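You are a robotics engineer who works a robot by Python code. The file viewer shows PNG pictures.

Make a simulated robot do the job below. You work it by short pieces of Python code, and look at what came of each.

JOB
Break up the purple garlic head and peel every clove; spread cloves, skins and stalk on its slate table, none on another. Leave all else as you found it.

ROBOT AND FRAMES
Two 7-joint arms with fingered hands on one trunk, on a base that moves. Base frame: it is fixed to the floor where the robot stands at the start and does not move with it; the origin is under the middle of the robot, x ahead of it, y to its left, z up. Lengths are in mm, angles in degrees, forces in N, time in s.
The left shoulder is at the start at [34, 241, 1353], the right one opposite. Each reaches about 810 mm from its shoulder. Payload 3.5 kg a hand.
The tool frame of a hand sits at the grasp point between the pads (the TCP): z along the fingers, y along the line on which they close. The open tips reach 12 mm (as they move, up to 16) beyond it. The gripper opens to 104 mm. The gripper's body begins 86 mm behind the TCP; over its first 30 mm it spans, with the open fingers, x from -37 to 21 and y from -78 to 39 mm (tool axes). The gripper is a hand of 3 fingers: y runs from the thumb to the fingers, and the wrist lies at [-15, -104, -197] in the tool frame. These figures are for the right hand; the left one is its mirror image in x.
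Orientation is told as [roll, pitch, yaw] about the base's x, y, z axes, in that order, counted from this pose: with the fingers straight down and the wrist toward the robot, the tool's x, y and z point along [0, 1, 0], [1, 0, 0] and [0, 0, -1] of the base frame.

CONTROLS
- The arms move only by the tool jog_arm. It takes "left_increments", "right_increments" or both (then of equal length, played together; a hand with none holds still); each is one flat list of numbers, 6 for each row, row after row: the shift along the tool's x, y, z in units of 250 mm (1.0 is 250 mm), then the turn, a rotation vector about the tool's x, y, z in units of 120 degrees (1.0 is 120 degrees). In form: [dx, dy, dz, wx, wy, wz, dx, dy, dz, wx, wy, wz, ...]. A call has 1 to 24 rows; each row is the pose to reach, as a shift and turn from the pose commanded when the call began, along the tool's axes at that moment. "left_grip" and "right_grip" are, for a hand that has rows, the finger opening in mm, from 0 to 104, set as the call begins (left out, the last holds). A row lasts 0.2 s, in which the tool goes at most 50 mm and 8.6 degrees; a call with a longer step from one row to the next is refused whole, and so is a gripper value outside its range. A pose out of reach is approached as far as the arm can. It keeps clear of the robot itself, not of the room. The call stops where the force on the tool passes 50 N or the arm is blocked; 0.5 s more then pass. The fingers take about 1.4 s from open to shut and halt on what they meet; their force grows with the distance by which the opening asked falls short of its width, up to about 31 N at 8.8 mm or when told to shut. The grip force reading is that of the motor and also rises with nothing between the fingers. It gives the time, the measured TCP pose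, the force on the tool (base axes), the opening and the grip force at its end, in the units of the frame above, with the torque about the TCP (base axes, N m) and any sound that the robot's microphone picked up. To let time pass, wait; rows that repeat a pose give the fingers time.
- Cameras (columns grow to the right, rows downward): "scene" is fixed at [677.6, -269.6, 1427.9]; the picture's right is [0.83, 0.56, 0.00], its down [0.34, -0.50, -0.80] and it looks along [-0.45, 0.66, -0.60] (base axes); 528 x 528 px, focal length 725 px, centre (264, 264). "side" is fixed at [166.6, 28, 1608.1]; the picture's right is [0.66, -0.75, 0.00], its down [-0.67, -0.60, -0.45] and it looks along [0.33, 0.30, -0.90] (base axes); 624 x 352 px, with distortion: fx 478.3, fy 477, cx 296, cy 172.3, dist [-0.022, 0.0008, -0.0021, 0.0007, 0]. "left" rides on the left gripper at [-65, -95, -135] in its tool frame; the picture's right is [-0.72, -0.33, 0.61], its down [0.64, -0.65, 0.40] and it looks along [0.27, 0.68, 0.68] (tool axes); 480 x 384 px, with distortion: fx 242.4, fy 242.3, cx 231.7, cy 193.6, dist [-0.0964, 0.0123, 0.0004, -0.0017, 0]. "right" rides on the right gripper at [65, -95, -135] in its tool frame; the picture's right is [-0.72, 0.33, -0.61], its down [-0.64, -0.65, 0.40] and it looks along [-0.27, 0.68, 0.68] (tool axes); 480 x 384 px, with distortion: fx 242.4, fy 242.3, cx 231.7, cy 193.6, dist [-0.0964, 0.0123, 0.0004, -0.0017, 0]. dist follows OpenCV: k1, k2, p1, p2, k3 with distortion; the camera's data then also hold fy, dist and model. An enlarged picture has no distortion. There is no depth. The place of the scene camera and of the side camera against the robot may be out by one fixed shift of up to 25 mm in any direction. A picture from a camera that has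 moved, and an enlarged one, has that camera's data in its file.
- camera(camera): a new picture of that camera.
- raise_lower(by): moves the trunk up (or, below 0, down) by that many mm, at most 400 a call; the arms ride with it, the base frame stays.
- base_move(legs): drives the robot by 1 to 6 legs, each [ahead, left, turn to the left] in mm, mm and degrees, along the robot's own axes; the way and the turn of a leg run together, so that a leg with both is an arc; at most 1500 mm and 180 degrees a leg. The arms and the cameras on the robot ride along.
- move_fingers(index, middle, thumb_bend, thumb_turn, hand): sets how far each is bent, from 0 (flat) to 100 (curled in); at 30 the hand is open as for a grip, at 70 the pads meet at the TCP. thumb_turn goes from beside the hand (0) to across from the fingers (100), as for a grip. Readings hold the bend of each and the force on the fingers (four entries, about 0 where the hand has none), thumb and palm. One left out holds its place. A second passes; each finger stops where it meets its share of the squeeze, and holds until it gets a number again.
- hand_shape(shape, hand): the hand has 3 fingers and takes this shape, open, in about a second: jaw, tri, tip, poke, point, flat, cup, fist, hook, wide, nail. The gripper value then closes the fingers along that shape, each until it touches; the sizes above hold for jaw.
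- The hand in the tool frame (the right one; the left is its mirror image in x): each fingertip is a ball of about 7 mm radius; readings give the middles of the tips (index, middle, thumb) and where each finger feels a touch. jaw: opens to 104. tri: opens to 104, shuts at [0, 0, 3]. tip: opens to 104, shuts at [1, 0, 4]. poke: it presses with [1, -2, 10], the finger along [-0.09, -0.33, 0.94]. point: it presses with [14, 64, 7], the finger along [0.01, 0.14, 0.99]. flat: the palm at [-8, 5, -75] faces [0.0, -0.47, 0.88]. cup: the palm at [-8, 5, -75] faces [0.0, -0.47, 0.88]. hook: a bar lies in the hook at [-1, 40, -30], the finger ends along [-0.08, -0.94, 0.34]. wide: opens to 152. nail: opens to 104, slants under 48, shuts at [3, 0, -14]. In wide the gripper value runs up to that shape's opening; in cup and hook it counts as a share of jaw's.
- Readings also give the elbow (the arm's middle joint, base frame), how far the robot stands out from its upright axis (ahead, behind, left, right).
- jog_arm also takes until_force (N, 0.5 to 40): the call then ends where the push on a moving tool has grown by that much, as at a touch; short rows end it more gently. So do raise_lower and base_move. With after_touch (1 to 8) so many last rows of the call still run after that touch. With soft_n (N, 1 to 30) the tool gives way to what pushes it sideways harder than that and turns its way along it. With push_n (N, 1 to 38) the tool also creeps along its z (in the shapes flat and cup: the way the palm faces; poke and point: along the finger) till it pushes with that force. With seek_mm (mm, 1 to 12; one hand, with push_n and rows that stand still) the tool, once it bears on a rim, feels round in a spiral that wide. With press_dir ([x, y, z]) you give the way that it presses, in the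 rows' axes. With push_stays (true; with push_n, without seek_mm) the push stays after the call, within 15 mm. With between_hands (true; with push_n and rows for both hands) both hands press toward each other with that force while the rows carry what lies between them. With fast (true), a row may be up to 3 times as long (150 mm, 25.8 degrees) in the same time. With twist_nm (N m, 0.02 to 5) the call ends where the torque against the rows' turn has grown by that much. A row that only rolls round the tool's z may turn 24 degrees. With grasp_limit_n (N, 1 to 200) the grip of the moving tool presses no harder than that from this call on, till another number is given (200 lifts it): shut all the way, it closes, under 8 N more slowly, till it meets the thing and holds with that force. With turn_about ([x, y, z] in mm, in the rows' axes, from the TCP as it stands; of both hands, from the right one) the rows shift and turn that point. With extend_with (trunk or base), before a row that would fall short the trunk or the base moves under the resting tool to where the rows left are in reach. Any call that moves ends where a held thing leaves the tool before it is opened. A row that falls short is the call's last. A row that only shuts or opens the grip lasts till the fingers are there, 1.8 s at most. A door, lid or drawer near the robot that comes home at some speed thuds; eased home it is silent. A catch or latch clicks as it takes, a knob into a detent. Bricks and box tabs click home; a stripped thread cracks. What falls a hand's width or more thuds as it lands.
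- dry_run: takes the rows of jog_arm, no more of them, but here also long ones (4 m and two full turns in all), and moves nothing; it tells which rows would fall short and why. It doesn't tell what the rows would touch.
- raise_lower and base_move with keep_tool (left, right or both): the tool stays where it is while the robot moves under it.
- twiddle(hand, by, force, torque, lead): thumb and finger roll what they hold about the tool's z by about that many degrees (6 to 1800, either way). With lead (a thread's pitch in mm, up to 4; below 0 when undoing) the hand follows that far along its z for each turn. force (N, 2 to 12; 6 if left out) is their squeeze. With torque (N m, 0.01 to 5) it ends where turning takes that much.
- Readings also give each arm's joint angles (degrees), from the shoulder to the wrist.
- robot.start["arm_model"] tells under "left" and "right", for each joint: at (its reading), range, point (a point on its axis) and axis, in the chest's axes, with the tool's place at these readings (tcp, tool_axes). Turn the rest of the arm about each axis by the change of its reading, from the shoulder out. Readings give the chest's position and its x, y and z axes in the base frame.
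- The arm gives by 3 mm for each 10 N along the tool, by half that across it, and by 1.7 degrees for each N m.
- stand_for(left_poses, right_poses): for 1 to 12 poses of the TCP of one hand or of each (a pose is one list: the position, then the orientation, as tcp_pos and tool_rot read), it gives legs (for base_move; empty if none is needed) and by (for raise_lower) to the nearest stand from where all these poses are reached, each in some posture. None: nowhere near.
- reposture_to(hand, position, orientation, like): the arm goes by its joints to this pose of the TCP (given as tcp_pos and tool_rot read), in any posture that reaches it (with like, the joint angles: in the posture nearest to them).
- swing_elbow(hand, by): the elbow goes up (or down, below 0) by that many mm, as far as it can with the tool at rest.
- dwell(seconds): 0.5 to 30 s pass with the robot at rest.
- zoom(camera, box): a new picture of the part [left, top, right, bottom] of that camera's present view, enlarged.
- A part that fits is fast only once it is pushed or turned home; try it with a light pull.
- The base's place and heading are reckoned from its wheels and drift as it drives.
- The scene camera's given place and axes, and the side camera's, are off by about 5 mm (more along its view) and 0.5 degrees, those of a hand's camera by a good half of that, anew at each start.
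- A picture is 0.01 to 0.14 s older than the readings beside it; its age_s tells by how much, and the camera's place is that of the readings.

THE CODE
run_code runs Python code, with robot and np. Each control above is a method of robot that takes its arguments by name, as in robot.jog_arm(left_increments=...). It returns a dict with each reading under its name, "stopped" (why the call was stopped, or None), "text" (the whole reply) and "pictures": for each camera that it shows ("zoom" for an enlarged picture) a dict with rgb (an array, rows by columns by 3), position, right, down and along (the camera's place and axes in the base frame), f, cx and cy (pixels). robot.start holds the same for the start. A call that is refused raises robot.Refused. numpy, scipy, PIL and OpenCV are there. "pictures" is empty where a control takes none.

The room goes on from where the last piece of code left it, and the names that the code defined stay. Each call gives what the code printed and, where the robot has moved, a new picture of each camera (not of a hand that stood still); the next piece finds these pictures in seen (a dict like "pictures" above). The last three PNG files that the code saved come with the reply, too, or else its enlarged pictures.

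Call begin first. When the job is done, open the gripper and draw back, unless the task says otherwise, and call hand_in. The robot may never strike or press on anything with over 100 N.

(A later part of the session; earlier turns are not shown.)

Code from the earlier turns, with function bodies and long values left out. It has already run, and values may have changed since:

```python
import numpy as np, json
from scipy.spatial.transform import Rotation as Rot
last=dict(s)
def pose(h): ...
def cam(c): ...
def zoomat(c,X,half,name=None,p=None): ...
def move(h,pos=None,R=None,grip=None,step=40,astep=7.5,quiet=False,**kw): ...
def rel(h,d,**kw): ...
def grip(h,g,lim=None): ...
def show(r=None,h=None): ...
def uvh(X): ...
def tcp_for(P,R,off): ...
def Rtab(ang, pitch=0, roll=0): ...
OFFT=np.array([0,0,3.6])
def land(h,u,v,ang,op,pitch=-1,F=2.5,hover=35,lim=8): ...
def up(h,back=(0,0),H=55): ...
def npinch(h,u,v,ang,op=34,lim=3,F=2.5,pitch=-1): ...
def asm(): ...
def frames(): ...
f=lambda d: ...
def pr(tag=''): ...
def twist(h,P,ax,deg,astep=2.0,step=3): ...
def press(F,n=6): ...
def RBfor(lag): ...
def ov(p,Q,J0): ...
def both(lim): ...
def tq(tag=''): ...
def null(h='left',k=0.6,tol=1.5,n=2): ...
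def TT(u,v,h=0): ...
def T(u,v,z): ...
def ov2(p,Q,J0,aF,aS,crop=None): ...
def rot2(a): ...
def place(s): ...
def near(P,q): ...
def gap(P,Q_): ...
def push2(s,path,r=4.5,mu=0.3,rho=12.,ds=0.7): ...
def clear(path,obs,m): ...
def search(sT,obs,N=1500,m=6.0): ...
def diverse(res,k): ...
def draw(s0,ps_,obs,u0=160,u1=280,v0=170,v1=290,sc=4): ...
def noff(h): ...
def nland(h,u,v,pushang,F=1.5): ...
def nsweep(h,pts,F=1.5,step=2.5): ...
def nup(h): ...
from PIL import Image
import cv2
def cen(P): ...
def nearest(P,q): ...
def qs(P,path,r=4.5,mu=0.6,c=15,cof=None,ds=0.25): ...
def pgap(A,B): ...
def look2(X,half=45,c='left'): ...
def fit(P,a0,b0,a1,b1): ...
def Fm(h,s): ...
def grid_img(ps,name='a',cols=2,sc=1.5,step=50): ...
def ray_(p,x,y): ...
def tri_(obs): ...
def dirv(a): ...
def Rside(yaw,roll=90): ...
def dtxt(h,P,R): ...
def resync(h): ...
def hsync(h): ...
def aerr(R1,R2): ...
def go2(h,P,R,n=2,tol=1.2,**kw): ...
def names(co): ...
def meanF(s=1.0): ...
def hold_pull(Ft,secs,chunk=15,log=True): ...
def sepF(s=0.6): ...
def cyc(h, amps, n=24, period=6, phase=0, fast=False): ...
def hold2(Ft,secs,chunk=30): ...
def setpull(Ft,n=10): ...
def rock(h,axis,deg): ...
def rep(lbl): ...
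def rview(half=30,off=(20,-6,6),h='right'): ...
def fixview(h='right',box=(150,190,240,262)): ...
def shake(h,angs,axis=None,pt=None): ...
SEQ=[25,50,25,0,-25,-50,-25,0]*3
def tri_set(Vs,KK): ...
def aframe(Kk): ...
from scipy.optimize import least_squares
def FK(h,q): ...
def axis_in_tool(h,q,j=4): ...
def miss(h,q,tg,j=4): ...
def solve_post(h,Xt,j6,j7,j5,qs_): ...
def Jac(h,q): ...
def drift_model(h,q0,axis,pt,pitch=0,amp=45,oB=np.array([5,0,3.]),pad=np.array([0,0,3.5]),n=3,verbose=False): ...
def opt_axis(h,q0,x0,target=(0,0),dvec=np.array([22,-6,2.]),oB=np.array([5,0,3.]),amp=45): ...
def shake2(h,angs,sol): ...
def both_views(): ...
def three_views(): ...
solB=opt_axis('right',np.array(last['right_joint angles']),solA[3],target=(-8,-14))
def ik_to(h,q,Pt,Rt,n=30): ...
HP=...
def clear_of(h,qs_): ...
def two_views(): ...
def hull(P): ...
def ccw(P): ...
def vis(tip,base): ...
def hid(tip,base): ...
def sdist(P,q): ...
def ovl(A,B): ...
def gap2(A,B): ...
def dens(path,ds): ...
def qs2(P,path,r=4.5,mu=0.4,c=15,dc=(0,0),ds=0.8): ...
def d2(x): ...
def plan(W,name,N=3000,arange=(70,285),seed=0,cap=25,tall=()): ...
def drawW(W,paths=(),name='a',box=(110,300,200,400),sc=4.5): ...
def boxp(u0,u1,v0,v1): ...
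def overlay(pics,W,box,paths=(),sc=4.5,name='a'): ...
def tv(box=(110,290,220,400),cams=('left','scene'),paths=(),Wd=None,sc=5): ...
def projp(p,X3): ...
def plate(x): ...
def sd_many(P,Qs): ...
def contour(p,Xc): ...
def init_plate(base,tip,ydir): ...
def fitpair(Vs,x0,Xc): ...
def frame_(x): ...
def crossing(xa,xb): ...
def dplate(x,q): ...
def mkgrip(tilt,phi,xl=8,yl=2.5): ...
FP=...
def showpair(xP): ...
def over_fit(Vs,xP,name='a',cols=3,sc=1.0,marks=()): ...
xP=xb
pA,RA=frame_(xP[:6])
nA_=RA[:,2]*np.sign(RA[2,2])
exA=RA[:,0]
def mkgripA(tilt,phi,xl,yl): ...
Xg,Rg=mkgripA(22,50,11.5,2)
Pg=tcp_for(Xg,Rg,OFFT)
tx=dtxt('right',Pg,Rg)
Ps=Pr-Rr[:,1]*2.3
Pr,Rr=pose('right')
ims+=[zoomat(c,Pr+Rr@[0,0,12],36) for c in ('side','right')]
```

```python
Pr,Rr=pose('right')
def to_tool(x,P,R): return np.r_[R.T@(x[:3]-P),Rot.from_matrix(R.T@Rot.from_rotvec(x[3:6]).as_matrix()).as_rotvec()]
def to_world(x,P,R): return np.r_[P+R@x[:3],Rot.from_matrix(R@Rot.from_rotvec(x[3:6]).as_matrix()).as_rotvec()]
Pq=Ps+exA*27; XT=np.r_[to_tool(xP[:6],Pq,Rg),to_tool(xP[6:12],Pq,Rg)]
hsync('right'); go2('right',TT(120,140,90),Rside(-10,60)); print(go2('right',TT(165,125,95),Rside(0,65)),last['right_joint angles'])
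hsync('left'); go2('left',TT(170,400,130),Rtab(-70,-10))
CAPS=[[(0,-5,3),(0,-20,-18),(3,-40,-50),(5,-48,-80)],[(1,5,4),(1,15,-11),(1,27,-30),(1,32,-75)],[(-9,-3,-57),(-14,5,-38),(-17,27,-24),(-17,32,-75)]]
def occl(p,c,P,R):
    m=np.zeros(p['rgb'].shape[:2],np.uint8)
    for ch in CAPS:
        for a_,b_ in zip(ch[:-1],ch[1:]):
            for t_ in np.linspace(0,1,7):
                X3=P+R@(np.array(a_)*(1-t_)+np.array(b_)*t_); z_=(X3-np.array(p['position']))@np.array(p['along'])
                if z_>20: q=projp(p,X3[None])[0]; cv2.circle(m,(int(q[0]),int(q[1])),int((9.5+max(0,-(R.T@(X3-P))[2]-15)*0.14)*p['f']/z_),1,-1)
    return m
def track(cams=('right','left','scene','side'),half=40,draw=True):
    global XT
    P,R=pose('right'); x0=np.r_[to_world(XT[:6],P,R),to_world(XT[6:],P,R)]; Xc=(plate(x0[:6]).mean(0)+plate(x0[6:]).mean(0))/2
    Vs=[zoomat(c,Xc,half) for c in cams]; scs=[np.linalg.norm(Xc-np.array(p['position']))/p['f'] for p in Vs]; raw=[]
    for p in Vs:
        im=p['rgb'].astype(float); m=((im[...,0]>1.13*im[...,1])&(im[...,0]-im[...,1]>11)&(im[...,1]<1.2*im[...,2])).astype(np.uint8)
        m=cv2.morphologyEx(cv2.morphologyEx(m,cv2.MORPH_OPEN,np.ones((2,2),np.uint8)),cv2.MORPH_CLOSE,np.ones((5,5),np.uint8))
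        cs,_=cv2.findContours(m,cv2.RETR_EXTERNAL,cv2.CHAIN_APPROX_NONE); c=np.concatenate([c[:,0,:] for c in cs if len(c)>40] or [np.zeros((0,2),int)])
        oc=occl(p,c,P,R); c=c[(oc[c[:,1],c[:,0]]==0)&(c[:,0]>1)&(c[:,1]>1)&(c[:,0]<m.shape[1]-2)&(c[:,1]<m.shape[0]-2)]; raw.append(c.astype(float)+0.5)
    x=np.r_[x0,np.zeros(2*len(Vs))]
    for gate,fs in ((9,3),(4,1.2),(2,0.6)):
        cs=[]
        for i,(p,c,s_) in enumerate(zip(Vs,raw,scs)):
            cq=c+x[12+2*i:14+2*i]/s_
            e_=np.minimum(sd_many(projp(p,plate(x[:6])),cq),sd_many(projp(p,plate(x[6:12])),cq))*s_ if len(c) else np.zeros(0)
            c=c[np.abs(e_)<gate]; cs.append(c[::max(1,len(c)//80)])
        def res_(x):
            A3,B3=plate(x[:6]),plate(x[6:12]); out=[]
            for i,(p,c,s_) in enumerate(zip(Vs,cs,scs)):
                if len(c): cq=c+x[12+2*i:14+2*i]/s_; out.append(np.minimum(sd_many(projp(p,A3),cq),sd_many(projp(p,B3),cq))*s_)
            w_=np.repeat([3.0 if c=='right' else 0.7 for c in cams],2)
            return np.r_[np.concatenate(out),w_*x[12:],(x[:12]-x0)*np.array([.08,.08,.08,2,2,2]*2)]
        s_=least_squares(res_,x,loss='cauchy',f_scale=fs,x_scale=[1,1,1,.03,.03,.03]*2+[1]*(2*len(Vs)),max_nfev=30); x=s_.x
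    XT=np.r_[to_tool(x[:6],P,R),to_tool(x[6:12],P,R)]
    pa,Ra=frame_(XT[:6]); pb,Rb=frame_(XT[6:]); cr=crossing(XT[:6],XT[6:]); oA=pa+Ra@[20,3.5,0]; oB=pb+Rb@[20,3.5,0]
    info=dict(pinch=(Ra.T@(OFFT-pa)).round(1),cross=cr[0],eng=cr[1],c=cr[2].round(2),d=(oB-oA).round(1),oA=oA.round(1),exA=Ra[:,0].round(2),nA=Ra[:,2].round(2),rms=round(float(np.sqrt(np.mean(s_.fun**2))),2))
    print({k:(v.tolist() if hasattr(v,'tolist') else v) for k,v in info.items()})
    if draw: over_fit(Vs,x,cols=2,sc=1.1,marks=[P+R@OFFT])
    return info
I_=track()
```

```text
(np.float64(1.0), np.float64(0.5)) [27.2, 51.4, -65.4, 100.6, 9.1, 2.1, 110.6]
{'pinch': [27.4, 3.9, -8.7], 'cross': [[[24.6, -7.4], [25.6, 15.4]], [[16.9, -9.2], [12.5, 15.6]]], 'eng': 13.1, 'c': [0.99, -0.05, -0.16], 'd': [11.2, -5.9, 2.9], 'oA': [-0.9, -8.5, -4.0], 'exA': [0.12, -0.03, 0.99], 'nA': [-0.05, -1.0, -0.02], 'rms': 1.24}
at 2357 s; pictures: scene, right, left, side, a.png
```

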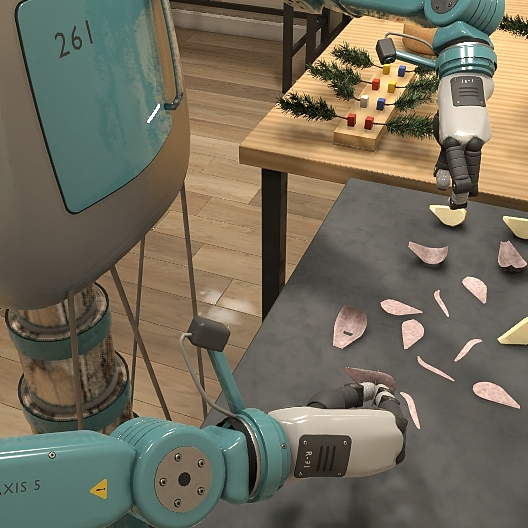

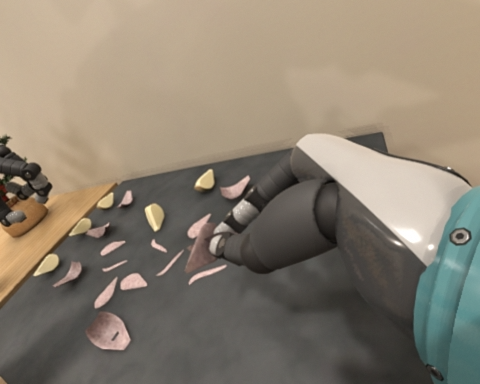

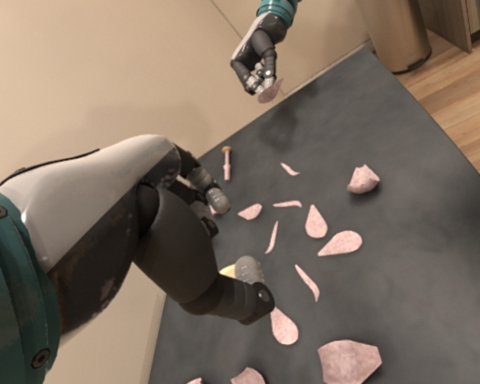

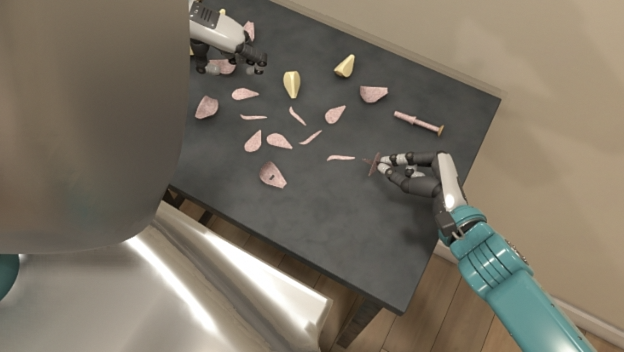

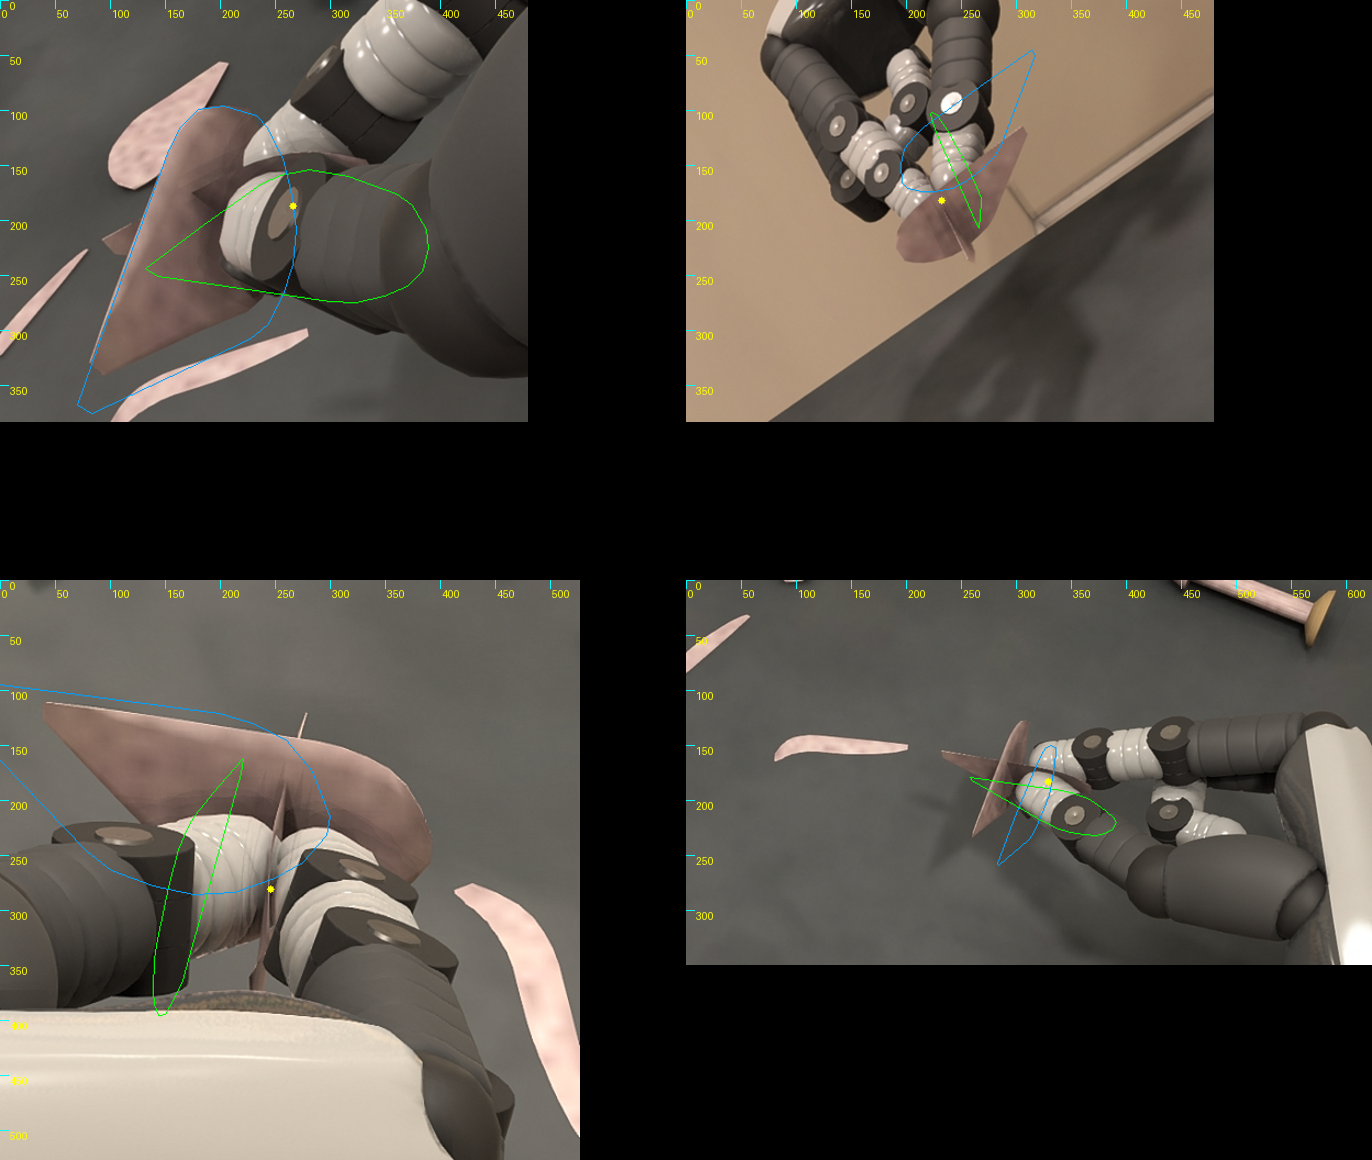

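```python
qn=np.array(last['right_joint angles'])
solD=opt_axis('right',qn,[0.1,0.4,-7,0,2],target=(0,-14),dvec=np.array([5,-3,8.]),oB=np.array([-3,0,6.]))
clear_of('right',drift_model('right',qn,*solD[:3],amp=50)[2])
grip('right',0,6)
def mon():
    Pr,Rr=pose('right'); Xc=Pr+Rr@np.array([3,-4,10.])
    return [fixview(box=(165,195,265,275)),zoomat('scene',Xc,32),zoomat('left',Xc,26),zoomat('side',Xc,20)]
Pshk,Rshk=pose('right')
```

```text
axis [-0.    0.5   0.86] pt [  9. -25.   0.] pitch 85 drift [  1.   4. -13.] qd [0.23 0.28 0.27 0.29 0.45 0.12 0.52] lock [ 5. -6.  3.] cost 43
[ 28.  37. -69.  88.  32.  -3. 133.] [191. 185.  53.] lowest -4 wrist [ 71.   7. 118.] elbow [-100. -176.  243.]
[ 19.  65. -55. 115. -12.   8.  86.] [128.  78. 141.] lowest 108 wrist [  30. -105.  224.] elbow [-162. -278.  332.]
at 2357 s; pictures: scene, side
```

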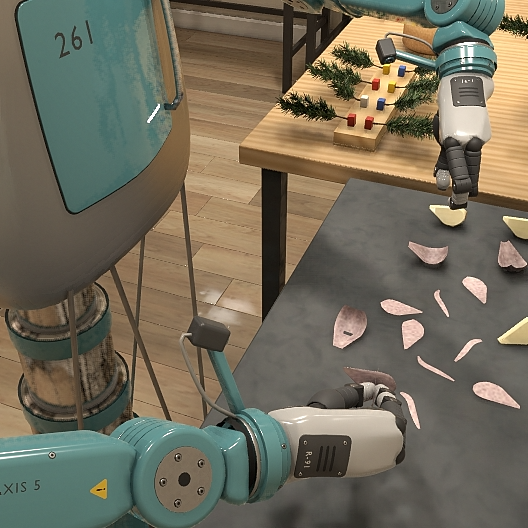

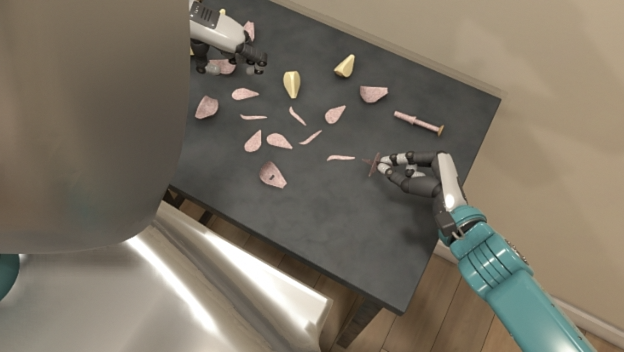

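```python
import inspect, time
print(HP)
show(h='right'); show(h='left')
print(last['right_joint angles'] if 'right_joint angles' in last else [k for k in last.keys()])
grid_img(mon(),'m.png',2,500)
```

```text
[[ -37.  -20.   10.]
 [ -37.   20.   10.]
 [ -37.   45.  -30.]
 [ -37.   45.  -90.]
 [ -37.  -78. -115.]
 [ -37.  -55.  -40.]
 [  24.  -20.   10.]
 [  24.   20.   10.]
 [  24.   45.  -30.]
 [  24.   45.  -90.]
 [  24.  -78. -115.]
 [  24.  -55.  -40.]
 [  85. -110. -150.]
 [  45.  -80. -120.]
 [  45. -115. -150.]]
right uvz [164.1 125.7  95.2] rot [65.0, -0.4, 11.8] F [-0.1, -0.5, -0.1] open 0.0 gf 5.7 ff [5.2, 0.1, 0.0, 0.0, 5.2, 0.1] tips [[2.8, 3.5, 3.8], [-9.2, -2.9, -58.0], [-0.3, -7.1, 2.7]]
left uvz [171.  400.  130.5] rot [-0.2, -9.9, -57.5] F [0.9, -0.4, 0.0] open 43.1 gf 0.2 ff [0.1, 0.0, 0.1, 0.0, 0.0, 0.0] tips [[-1.0, 28.8, -14.0], [9.2, -4.6, -47.2], [-1.6, -29.3, -15.4]]
[27.2, 51.4, -65.4, 100.6, 9.1, 2.1, 110.6]

Python died in this piece (out of memory, or a crash in a library). The names are as they were before it; the robot is as its last call left it.
at 2357 s; pictures: 3140_zoom.png, 3142_zoom.png, 3144_zoom.png
```

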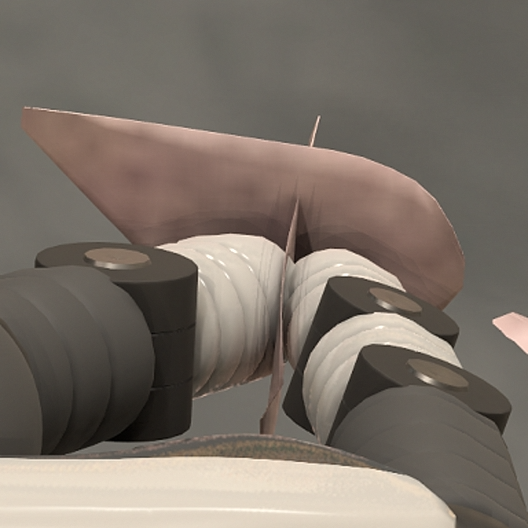

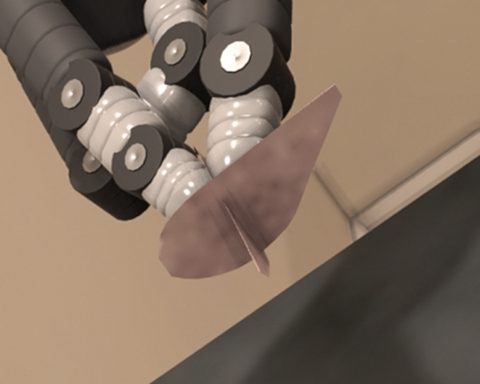

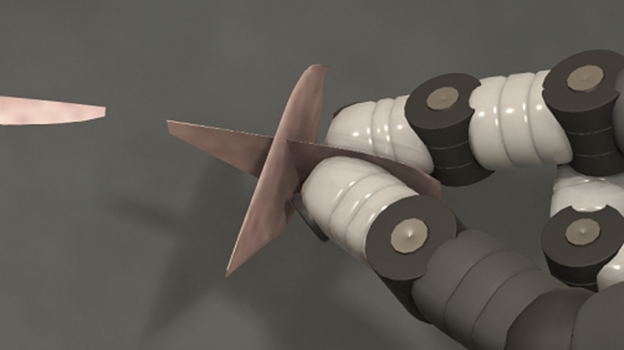

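```python
JK=[k for k in last.keys() if 'joint' in k]; print(JK, [k for k in last.keys() if not k.startswith(('left','right'))])
qn=np.array(last['right_joint angles'] if 'right_joint angles' in last else last[[k for k in JK if k.startswith('right')][0]])
dv=np.array([5,-3,8.])
for (u,v,hh,yaw,roll) in [(130,330,115,15,90),(190,150,115,15,90),(190,150,115,35,90),(190,130,115,-20,90),(190,130,115,-40,80)]:
    q=ik_to('right',qn,TT(u,v,hh),Rside(yaw,roll))
    print((u,v,hh,yaw,roll),q.round())
    s=opt_axis('right',q,solB[3],dvec=dv,oB=np.array([5,0,8.]))
    clear_of('right',drift_model('right',q,*s[:3],amp=50)[2])
print(robot.start['arm_model']['right']['range'])
print({k:last[k] for k in last if 'stand' in k or 'base' in k or 'chest' in k})
```

```text
['left_joint angles', 'right_joint angles', "right joints allow a turn about the tool's z of", "left joints allow a turn about the tool's z of"] ['stopped', 'text', 't', 'trunk travel left (down, up)', 'robot x, y, heading', 'stands out', 'chest position', 'chest axes', 'pictures', 'arm_model', 'stopped in row 12 (right hand)', 'stopped in row 8 (right hand)', 'stopped in row 7 (right hand)', 'heard', 'stopped in row 3 (left hand)', 'stopped in row 7 (left hand)', 'stopped in row 4 (left hand)', 'stopped in row 11 (left hand)', 'stopped in row 8 (left hand)', 'stopped in row 1 (left hand)', 'stopped in row 10 (right hand)', 'stopped in row 4 (right hand)', 'stopped in row 6 (left hand)', 'stopped in row 9 (right hand)', 'stopped in row 6 (right hand)', 'stopped in row 10 (left hand)', 'stopped in row 5 (left hand)', 'stopped in row 19 (left hand)', 'stopped in row 14 (left hand)', 'stopped in row 13 (right hand)', 'stopped in row 9 (left hand)', 'stopped in row 5 (right hand)']
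(130, 330, 115, 15, 90) [ 33.  20. -75.  76.  10.  23. 114.]
axis [-0.05  0.44  0.9 ] pt [112. -58.   0.] pitch -22 drift [ 0. 29.  1.] qd [0.34 0.16 0.11 0.54 0.37 0.45 0.47] lock [ 5. -5.  3.] cost 33
[ 17.  28. -74. 100.  28.   3. 132.] [ 25. 330. 116.] lowest 32 wrist [-42. 116. 116.] elbow [-143. -130.  201.]
[ 45.  17. -70.  72.  -6.  30.  92.] [199. 340. 194.] lowest 146 wrist [172. 119. 182.] elbow [-13. -78. 256.]
(190, 150, 115, 15, 90) [ 42.  37. -80.  66.  11.  47. 128.]
axis [-0.04  0.55  0.83] pt [115.  11.   0.] pitch -30 drift [ 1. 25.  1.] qd [0.25 0.34 0.13 0.72 0.37 0.37 0.66] lock [ 5. -6.  4.] cost 36
[ 37.  54. -86. 102.  28.  29. 154.] [101. 154. 164.] lowest 74 wrist [ 27. -55. 141.] elbow [-106. -241.  304.]
[ 54.  25. -75.  41.  -2.  60.  96.] [286. 147. 148.] lowest 107 wrist [247. -73. 158.] elbow [   8. -117.  296.]
(190, 150, 115, 35, 90) [ 54.  20. -95.  31.   6.  78. 138.]
axis [0.   0.39 0.92] pt [ 92. -12.   0.] pitch -34 drift [-279.  186. -200.] qd [0.29 1.6  0.38 3.13 0.1  1.68 0.99] lock [ 5. -5.  2.] cost 1441206
[  63.   44. -112.   72.    6.   60.  182.] [126. 105. 138.] lowest 55 wrist [ 149. -118.  142.] elbow [ -21. -207.  346.]
[ 59.  -7. -94. -16.  11. 107. 100.] [211. 197. 183.] lowest 133 wrist [257. -21. 160.] elbow [ 28.  50. 305.]
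(190, 130, 115, -20, 90) [ -0.  28. -32.  93.  10.  15. 102.]
axis [0.01 0.36 0.93] pt [103. -23.   0.] pitch -32 drift [ 1. 27.  1.] qd [0.31 0.03 0.08 0.48 0.4  0.45 0.46] lock [ 5. -5.  2.] cost 28
[-16.  29. -31. 115.  30.  -6. 122.] [106. 166. 135.] lowest 54 wrist [-60.  16. 145.] elbow [-281. -145.  204.]
[ 13.  28. -28.  84.  -8.  27.  79.] [262. 103. 169.] lowest 116 wrist [111. -59. 138.] elbow [-147. -145.  206.]
(190, 130, 115, -40, 80) [-15.   3. -14. 106. -15.  -6.  98.]
axis [0.03 0.45 0.89] pt [58. -3.  0.] pitch 8 drift [ 0. -1.  0.] qd [0.06 0.24 0.05 0.13 0.4  0.25 0.38] lock [ 5. -6.  3.] cost 6
[-18.  -7. -16. 109.   5. -17. 116.] [179. 177. 129.] lowest 55 wrist [-28.  98. 155.] elbow [-299.   33.  181.]
[-12.  14. -14. 111. -34.  -2.  79.] [203.  90. 142.] lowest 103 wrist [ -1.  -1. 161.] elbow [-269.  -79.  178.]
[[-66.0, 170.0], [-23.0, 147.0], [-147.0, 147.0], [2.0, 144.0], [-164.0, 164.0], [-115.0, 115.0], [-172.0, 172.0]]
{'stands out': [464.0, 240.0, 530.0, 534.0], 'chest position': [101.3, 147.3, 1330.7], 'chest axes': [[0.9776, 0.2044, -0.0495], [-0.2046, 0.9788, 0.0], [0.0485, 0.0101, 0.9988]]}
at 2357 s; pictures: none, as the robot has not moved
```

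```python
ps=[cam('scene'),cam('side')]
grid_img(ps,'m',2,1.5)
```

```text
at 2357 s; pictures: m.png
```

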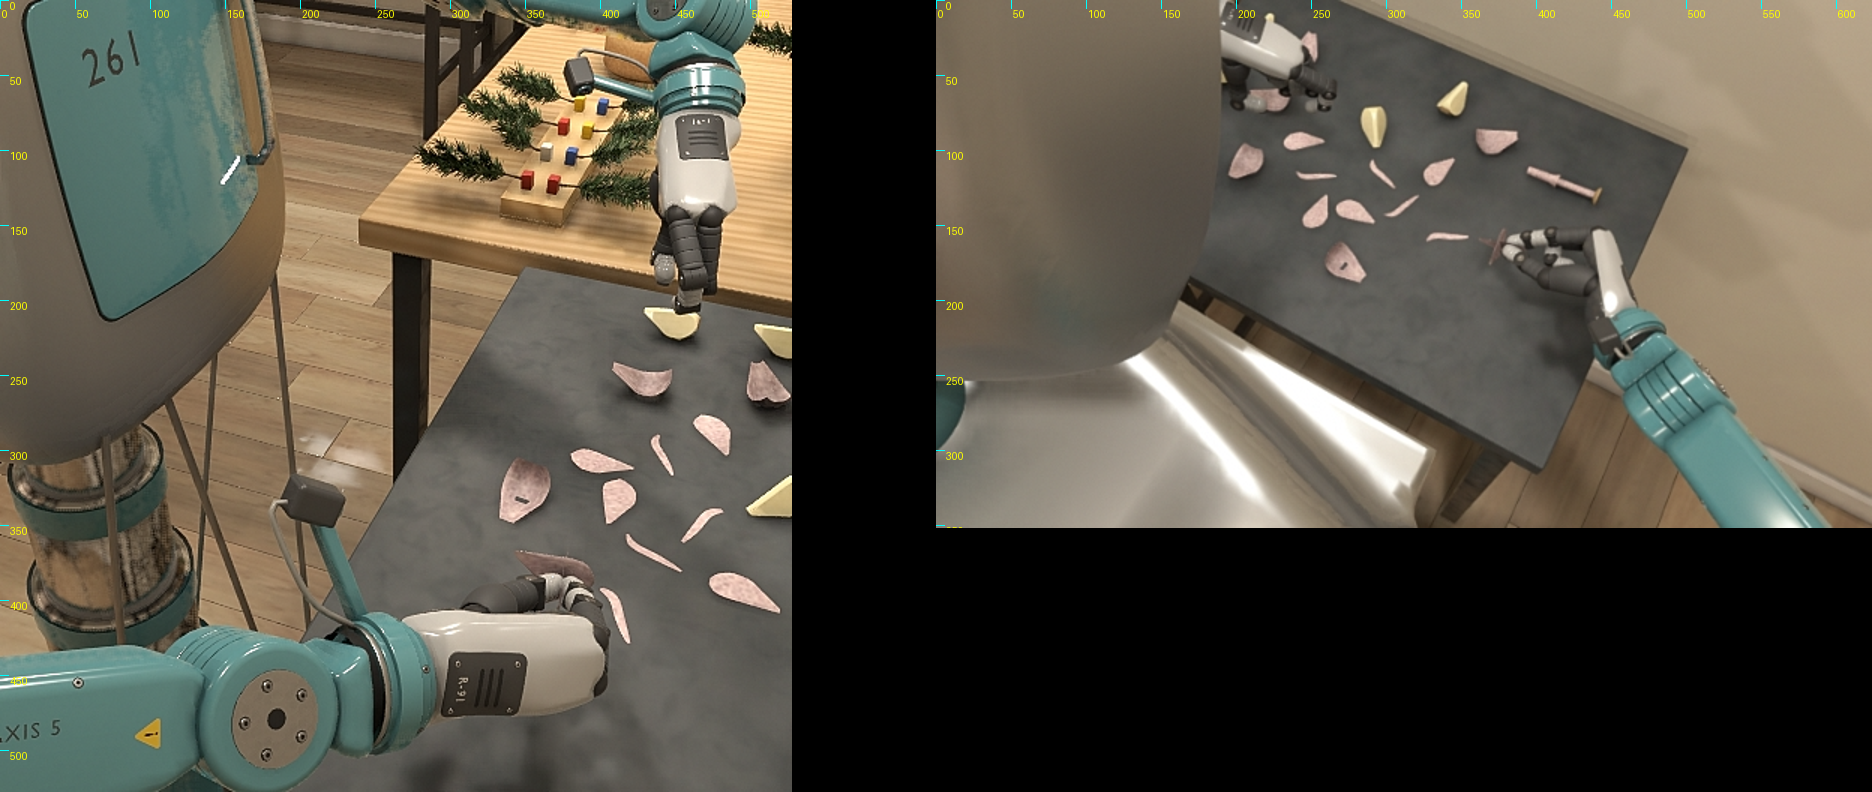

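```python
Pshk=TT(180,120,105); Rshk=Rside(-10,90)
q=ik_to('right',qn,Pshk,Rshk); print(q.round())
s=opt_axis('right',q,solB[3],dvec=dv,oB=np.array([5,0,8.]))
clear_of('right',drift_model('right',q,*s[:3],amp=50)[2])
print(go2('right',TT(175,122,110),Rside(-5,78),step=15,astep=4))
print(go2('right',Pshk,Rshk,step=15,astep=4))
q=np.array(last['right_joint angles']); print(q); show(h='right')
solE=opt_axis('right',q,solB[3],dvec=dv,oB=np.array([5,0,8.]))
clear_of('right',drift_model('right',q,*solE[:3],amp=50)[2])
grid_img(mon(),'m',2,1.2)
```

```text
[ 10.  38. -46.  86.  15.  25. 108.]
axis [-0.02  0.42  0.91] pt [116. -21.   0.] pitch -32 drift [ 1. 24.  1.] qd [0.37 0.11 0.12 0.56 0.44 0.4  0.48] lock [ 5. -5.  3.] cost 33
[ -8.  43. -43. 112.  36.   6. 126.] [ 86. 152. 133.] lowest 49 wrist [-59. -19. 134.] elbow [-241. -206.  237.]
[ 24.  36. -42.  76.  -3.  35.  85.] [264.  97. 160.] lowest 111 wrist [142. -90. 142.] elbow [-106. -175.  240.]
(np.float64(1.1), np.float64(0.4))
(np.float64(1.1), np.float64(0.6))
[ 10.9  37.9 -47.2  85.5  15.8  25.9 107.2]
right uvz [180.6 119.  105.1] rot [90.5, -0.2, 2.4] F [-0.4, -0.2, -0.3] open 0.0 gf 6.2 ff [5.2, 0.1, 0.0, 0.1, 5.2, 0.0] tips [[2.8, 3.5, 3.8], [-9.5, -3.1, -58.5], [-0.3, -7.1, 2.7]]
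axis [-0.02  0.42  0.91] pt [116. -20.   0.] pitch -30 drift [ 1. 25.  1.] qd [0.37 0.11 0.13 0.57 0.44 0.41 0.49] lock [ 5. -5.  3.] cost 33
[ -7.  43. -44. 112.  37.   7. 126.] [ 87. 154. 133.] lowest 49 wrist [-57. -17. 133.] elbow [-237. -205.  236.]
[ 25.  36. -43.  75.  -2.  36.  84.] [264.  97. 159.] lowest 110 wrist [143. -91. 139.] elbow [-104. -175.  241.]
at 2360 s; pictures: scene, right, side, m.png
```

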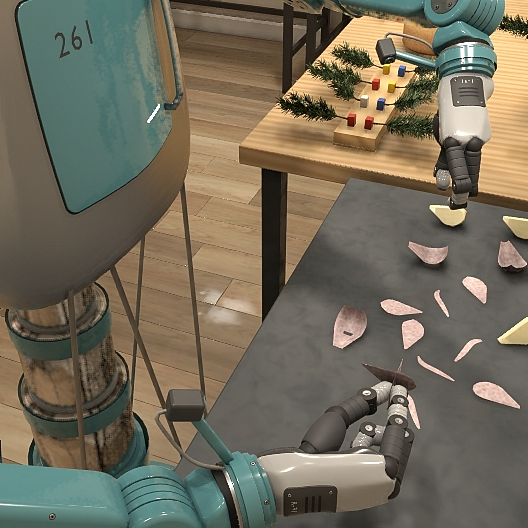

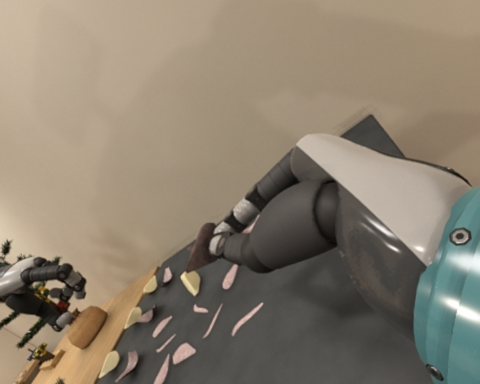

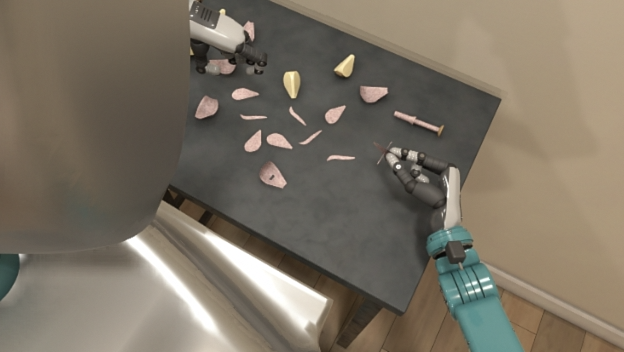

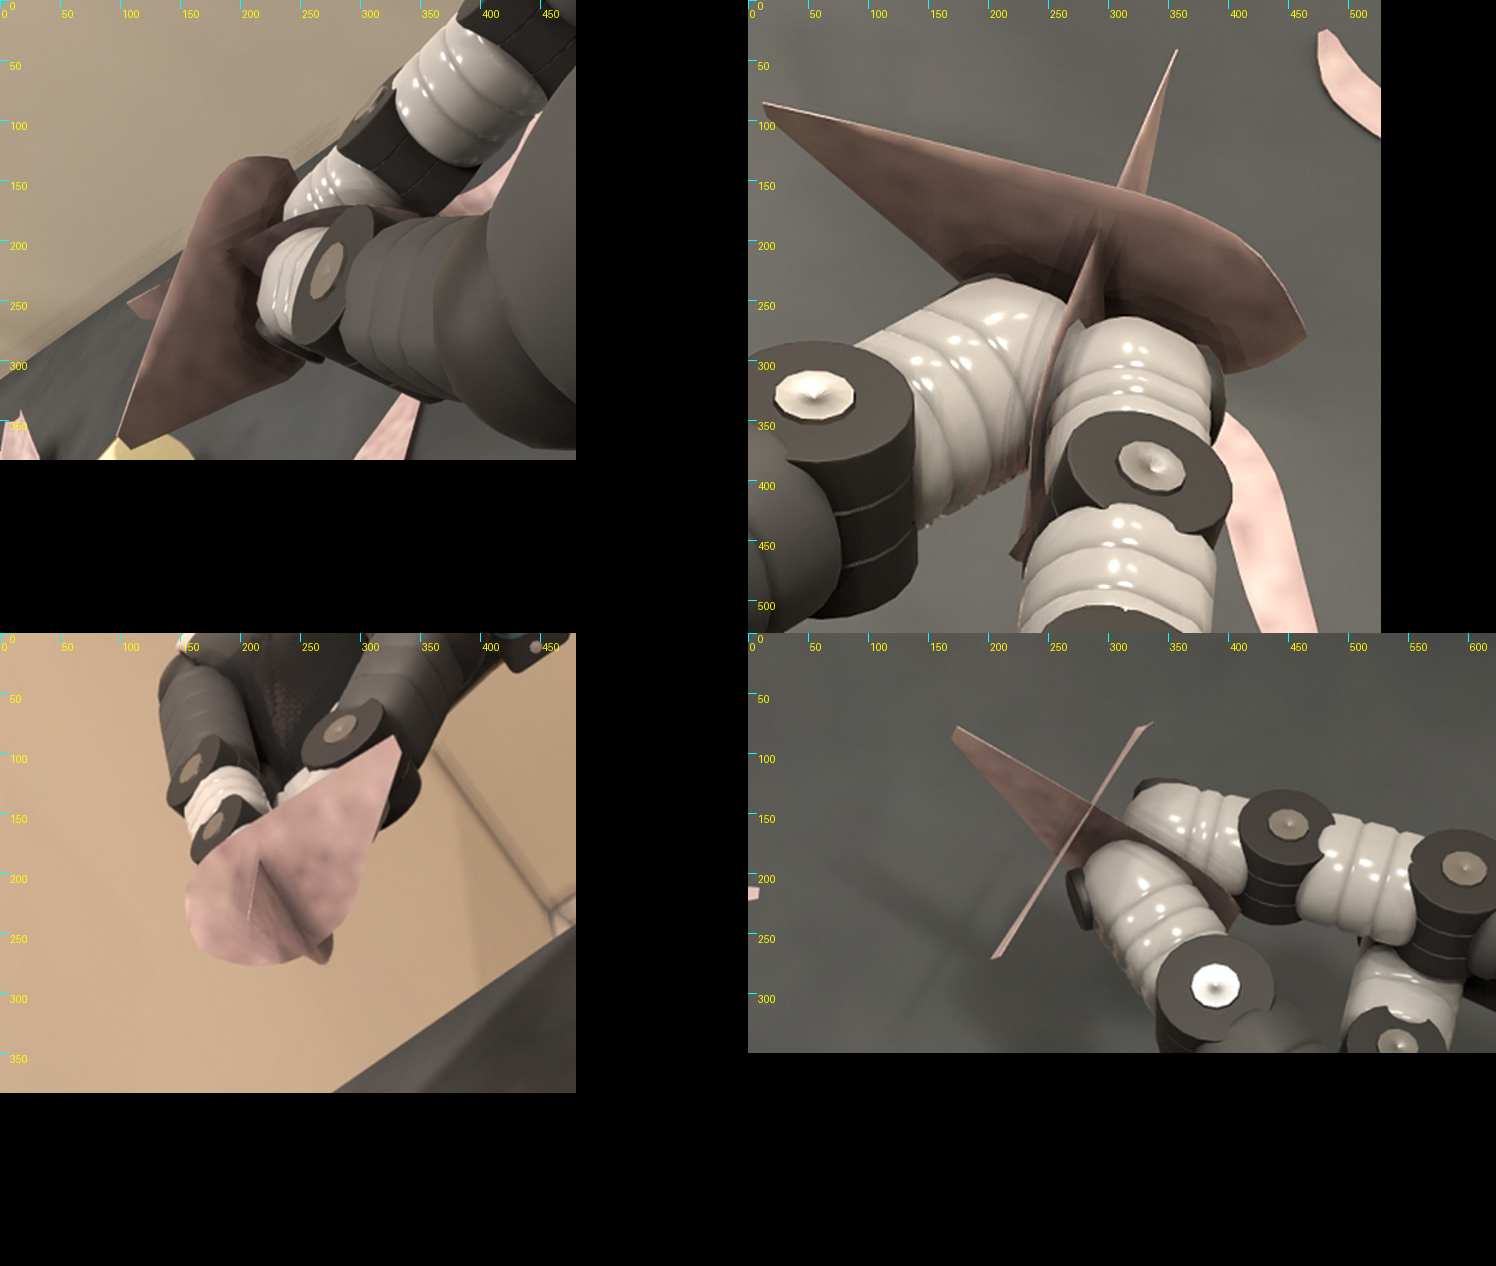

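```python
HIST=[]; NB=0
def snap():
    ps=mon(); HIST.append((NB,[p['rgb'] for p in ps])); return ps
def showh(idx=(-2,-1),H=330):
    from PIL import ImageDraw
    rows_=[]
    for i in idx:
        nb,ims=HIST[i]; rr=[]
        for im in ims:
            I=Image.fromarray(im); I=I.resize((int(I.size[0]*H/I.size[1]),H),Image.BICUBIC); d=ImageDraw.Draw(I)
            for x in range(0,I.size[0],50):
                for y in range(0,H,50): d.point([(x,y),(x+1,y),(x,y+1),(x+1,y+1)],fill=(0,255,255))
            d.text((3,3),str(nb),fill=(255,255,0)); rr.append(np.array(I))
        rows_.append(np.hstack(rr))
    Image.fromarray(np.vstack(rows_)).save('m.png')
def bursts(n,sol):
    global NB
    for i in range(n):
        st,dt,ff=shake2('right',SEQ,sol); NB+=1
        if st or min(ff)<2: print('stop',NB,st,ff); return False
        Pm,Rq=pose('right')
        if np.linalg.norm(Pm-Pshk)>6 or aerr(Rq,Rshk)>3: go2('right',Pshk,Rshk)
    go2('right',Pshk,Rshk)
    print(NB,dt,ff,last['right_joint angles'],last['right_fingertips'],last.get('heard')); return True
snap()
bursts(3,solE); snap(); showh()
```

```text
3 5.3 [5.1, 5.0] [10.7, 37.7, -46.4, 86.0, 14.0, 25.0, 108.6] [[2.4, 3.0, 3.1], [-9.5, -3.1, -58.5], [-0.3, -6.0, 2.9]] pop
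at 2377 s; pictures: scene, side, m.png
```

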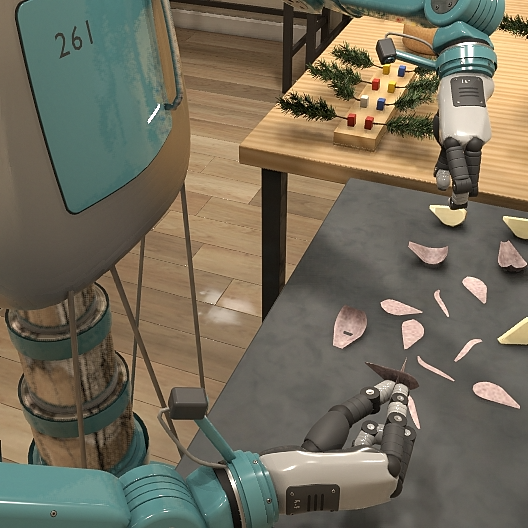

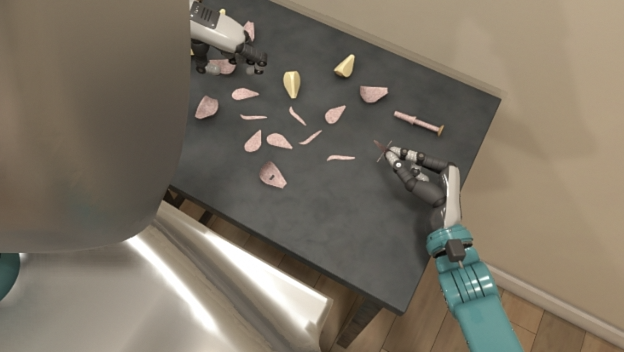

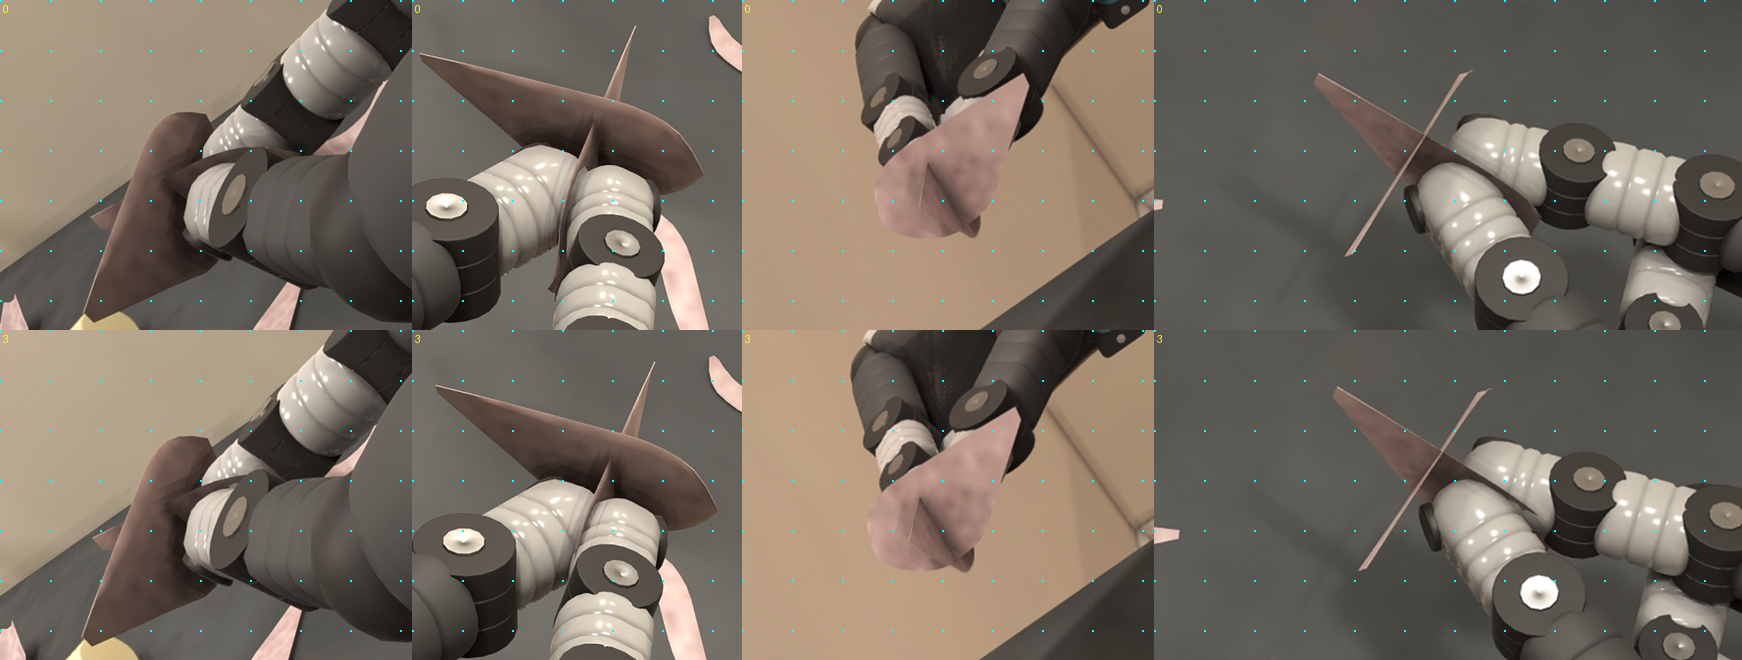

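```python
showh(H=560); im=Image.open('m.png'); w,h_=im.size
im.crop((0,0,1260,h_)).save('m1.png'); im.crop((1260,0,w,h_)).save('m2.png'); os.remove('m.png') if 'os' in globals() else None
show(h='right')
```

```text
right uvz [180.3 120.9 105.8] rot [90.1, 0.0, 2.5] F [-0.4, 0.3, 0.1] open 0.0 gf 5.5 ff [5.0, 0.0, 0.1, 0.0, 5.1, 0.1] tips [[2.4, 3.0, 3.1], [-9.5, -3.1, -58.5], [-0.3, -6.0, 2.9]]
at 2377 s; pictures: m1.png, m2.png
```

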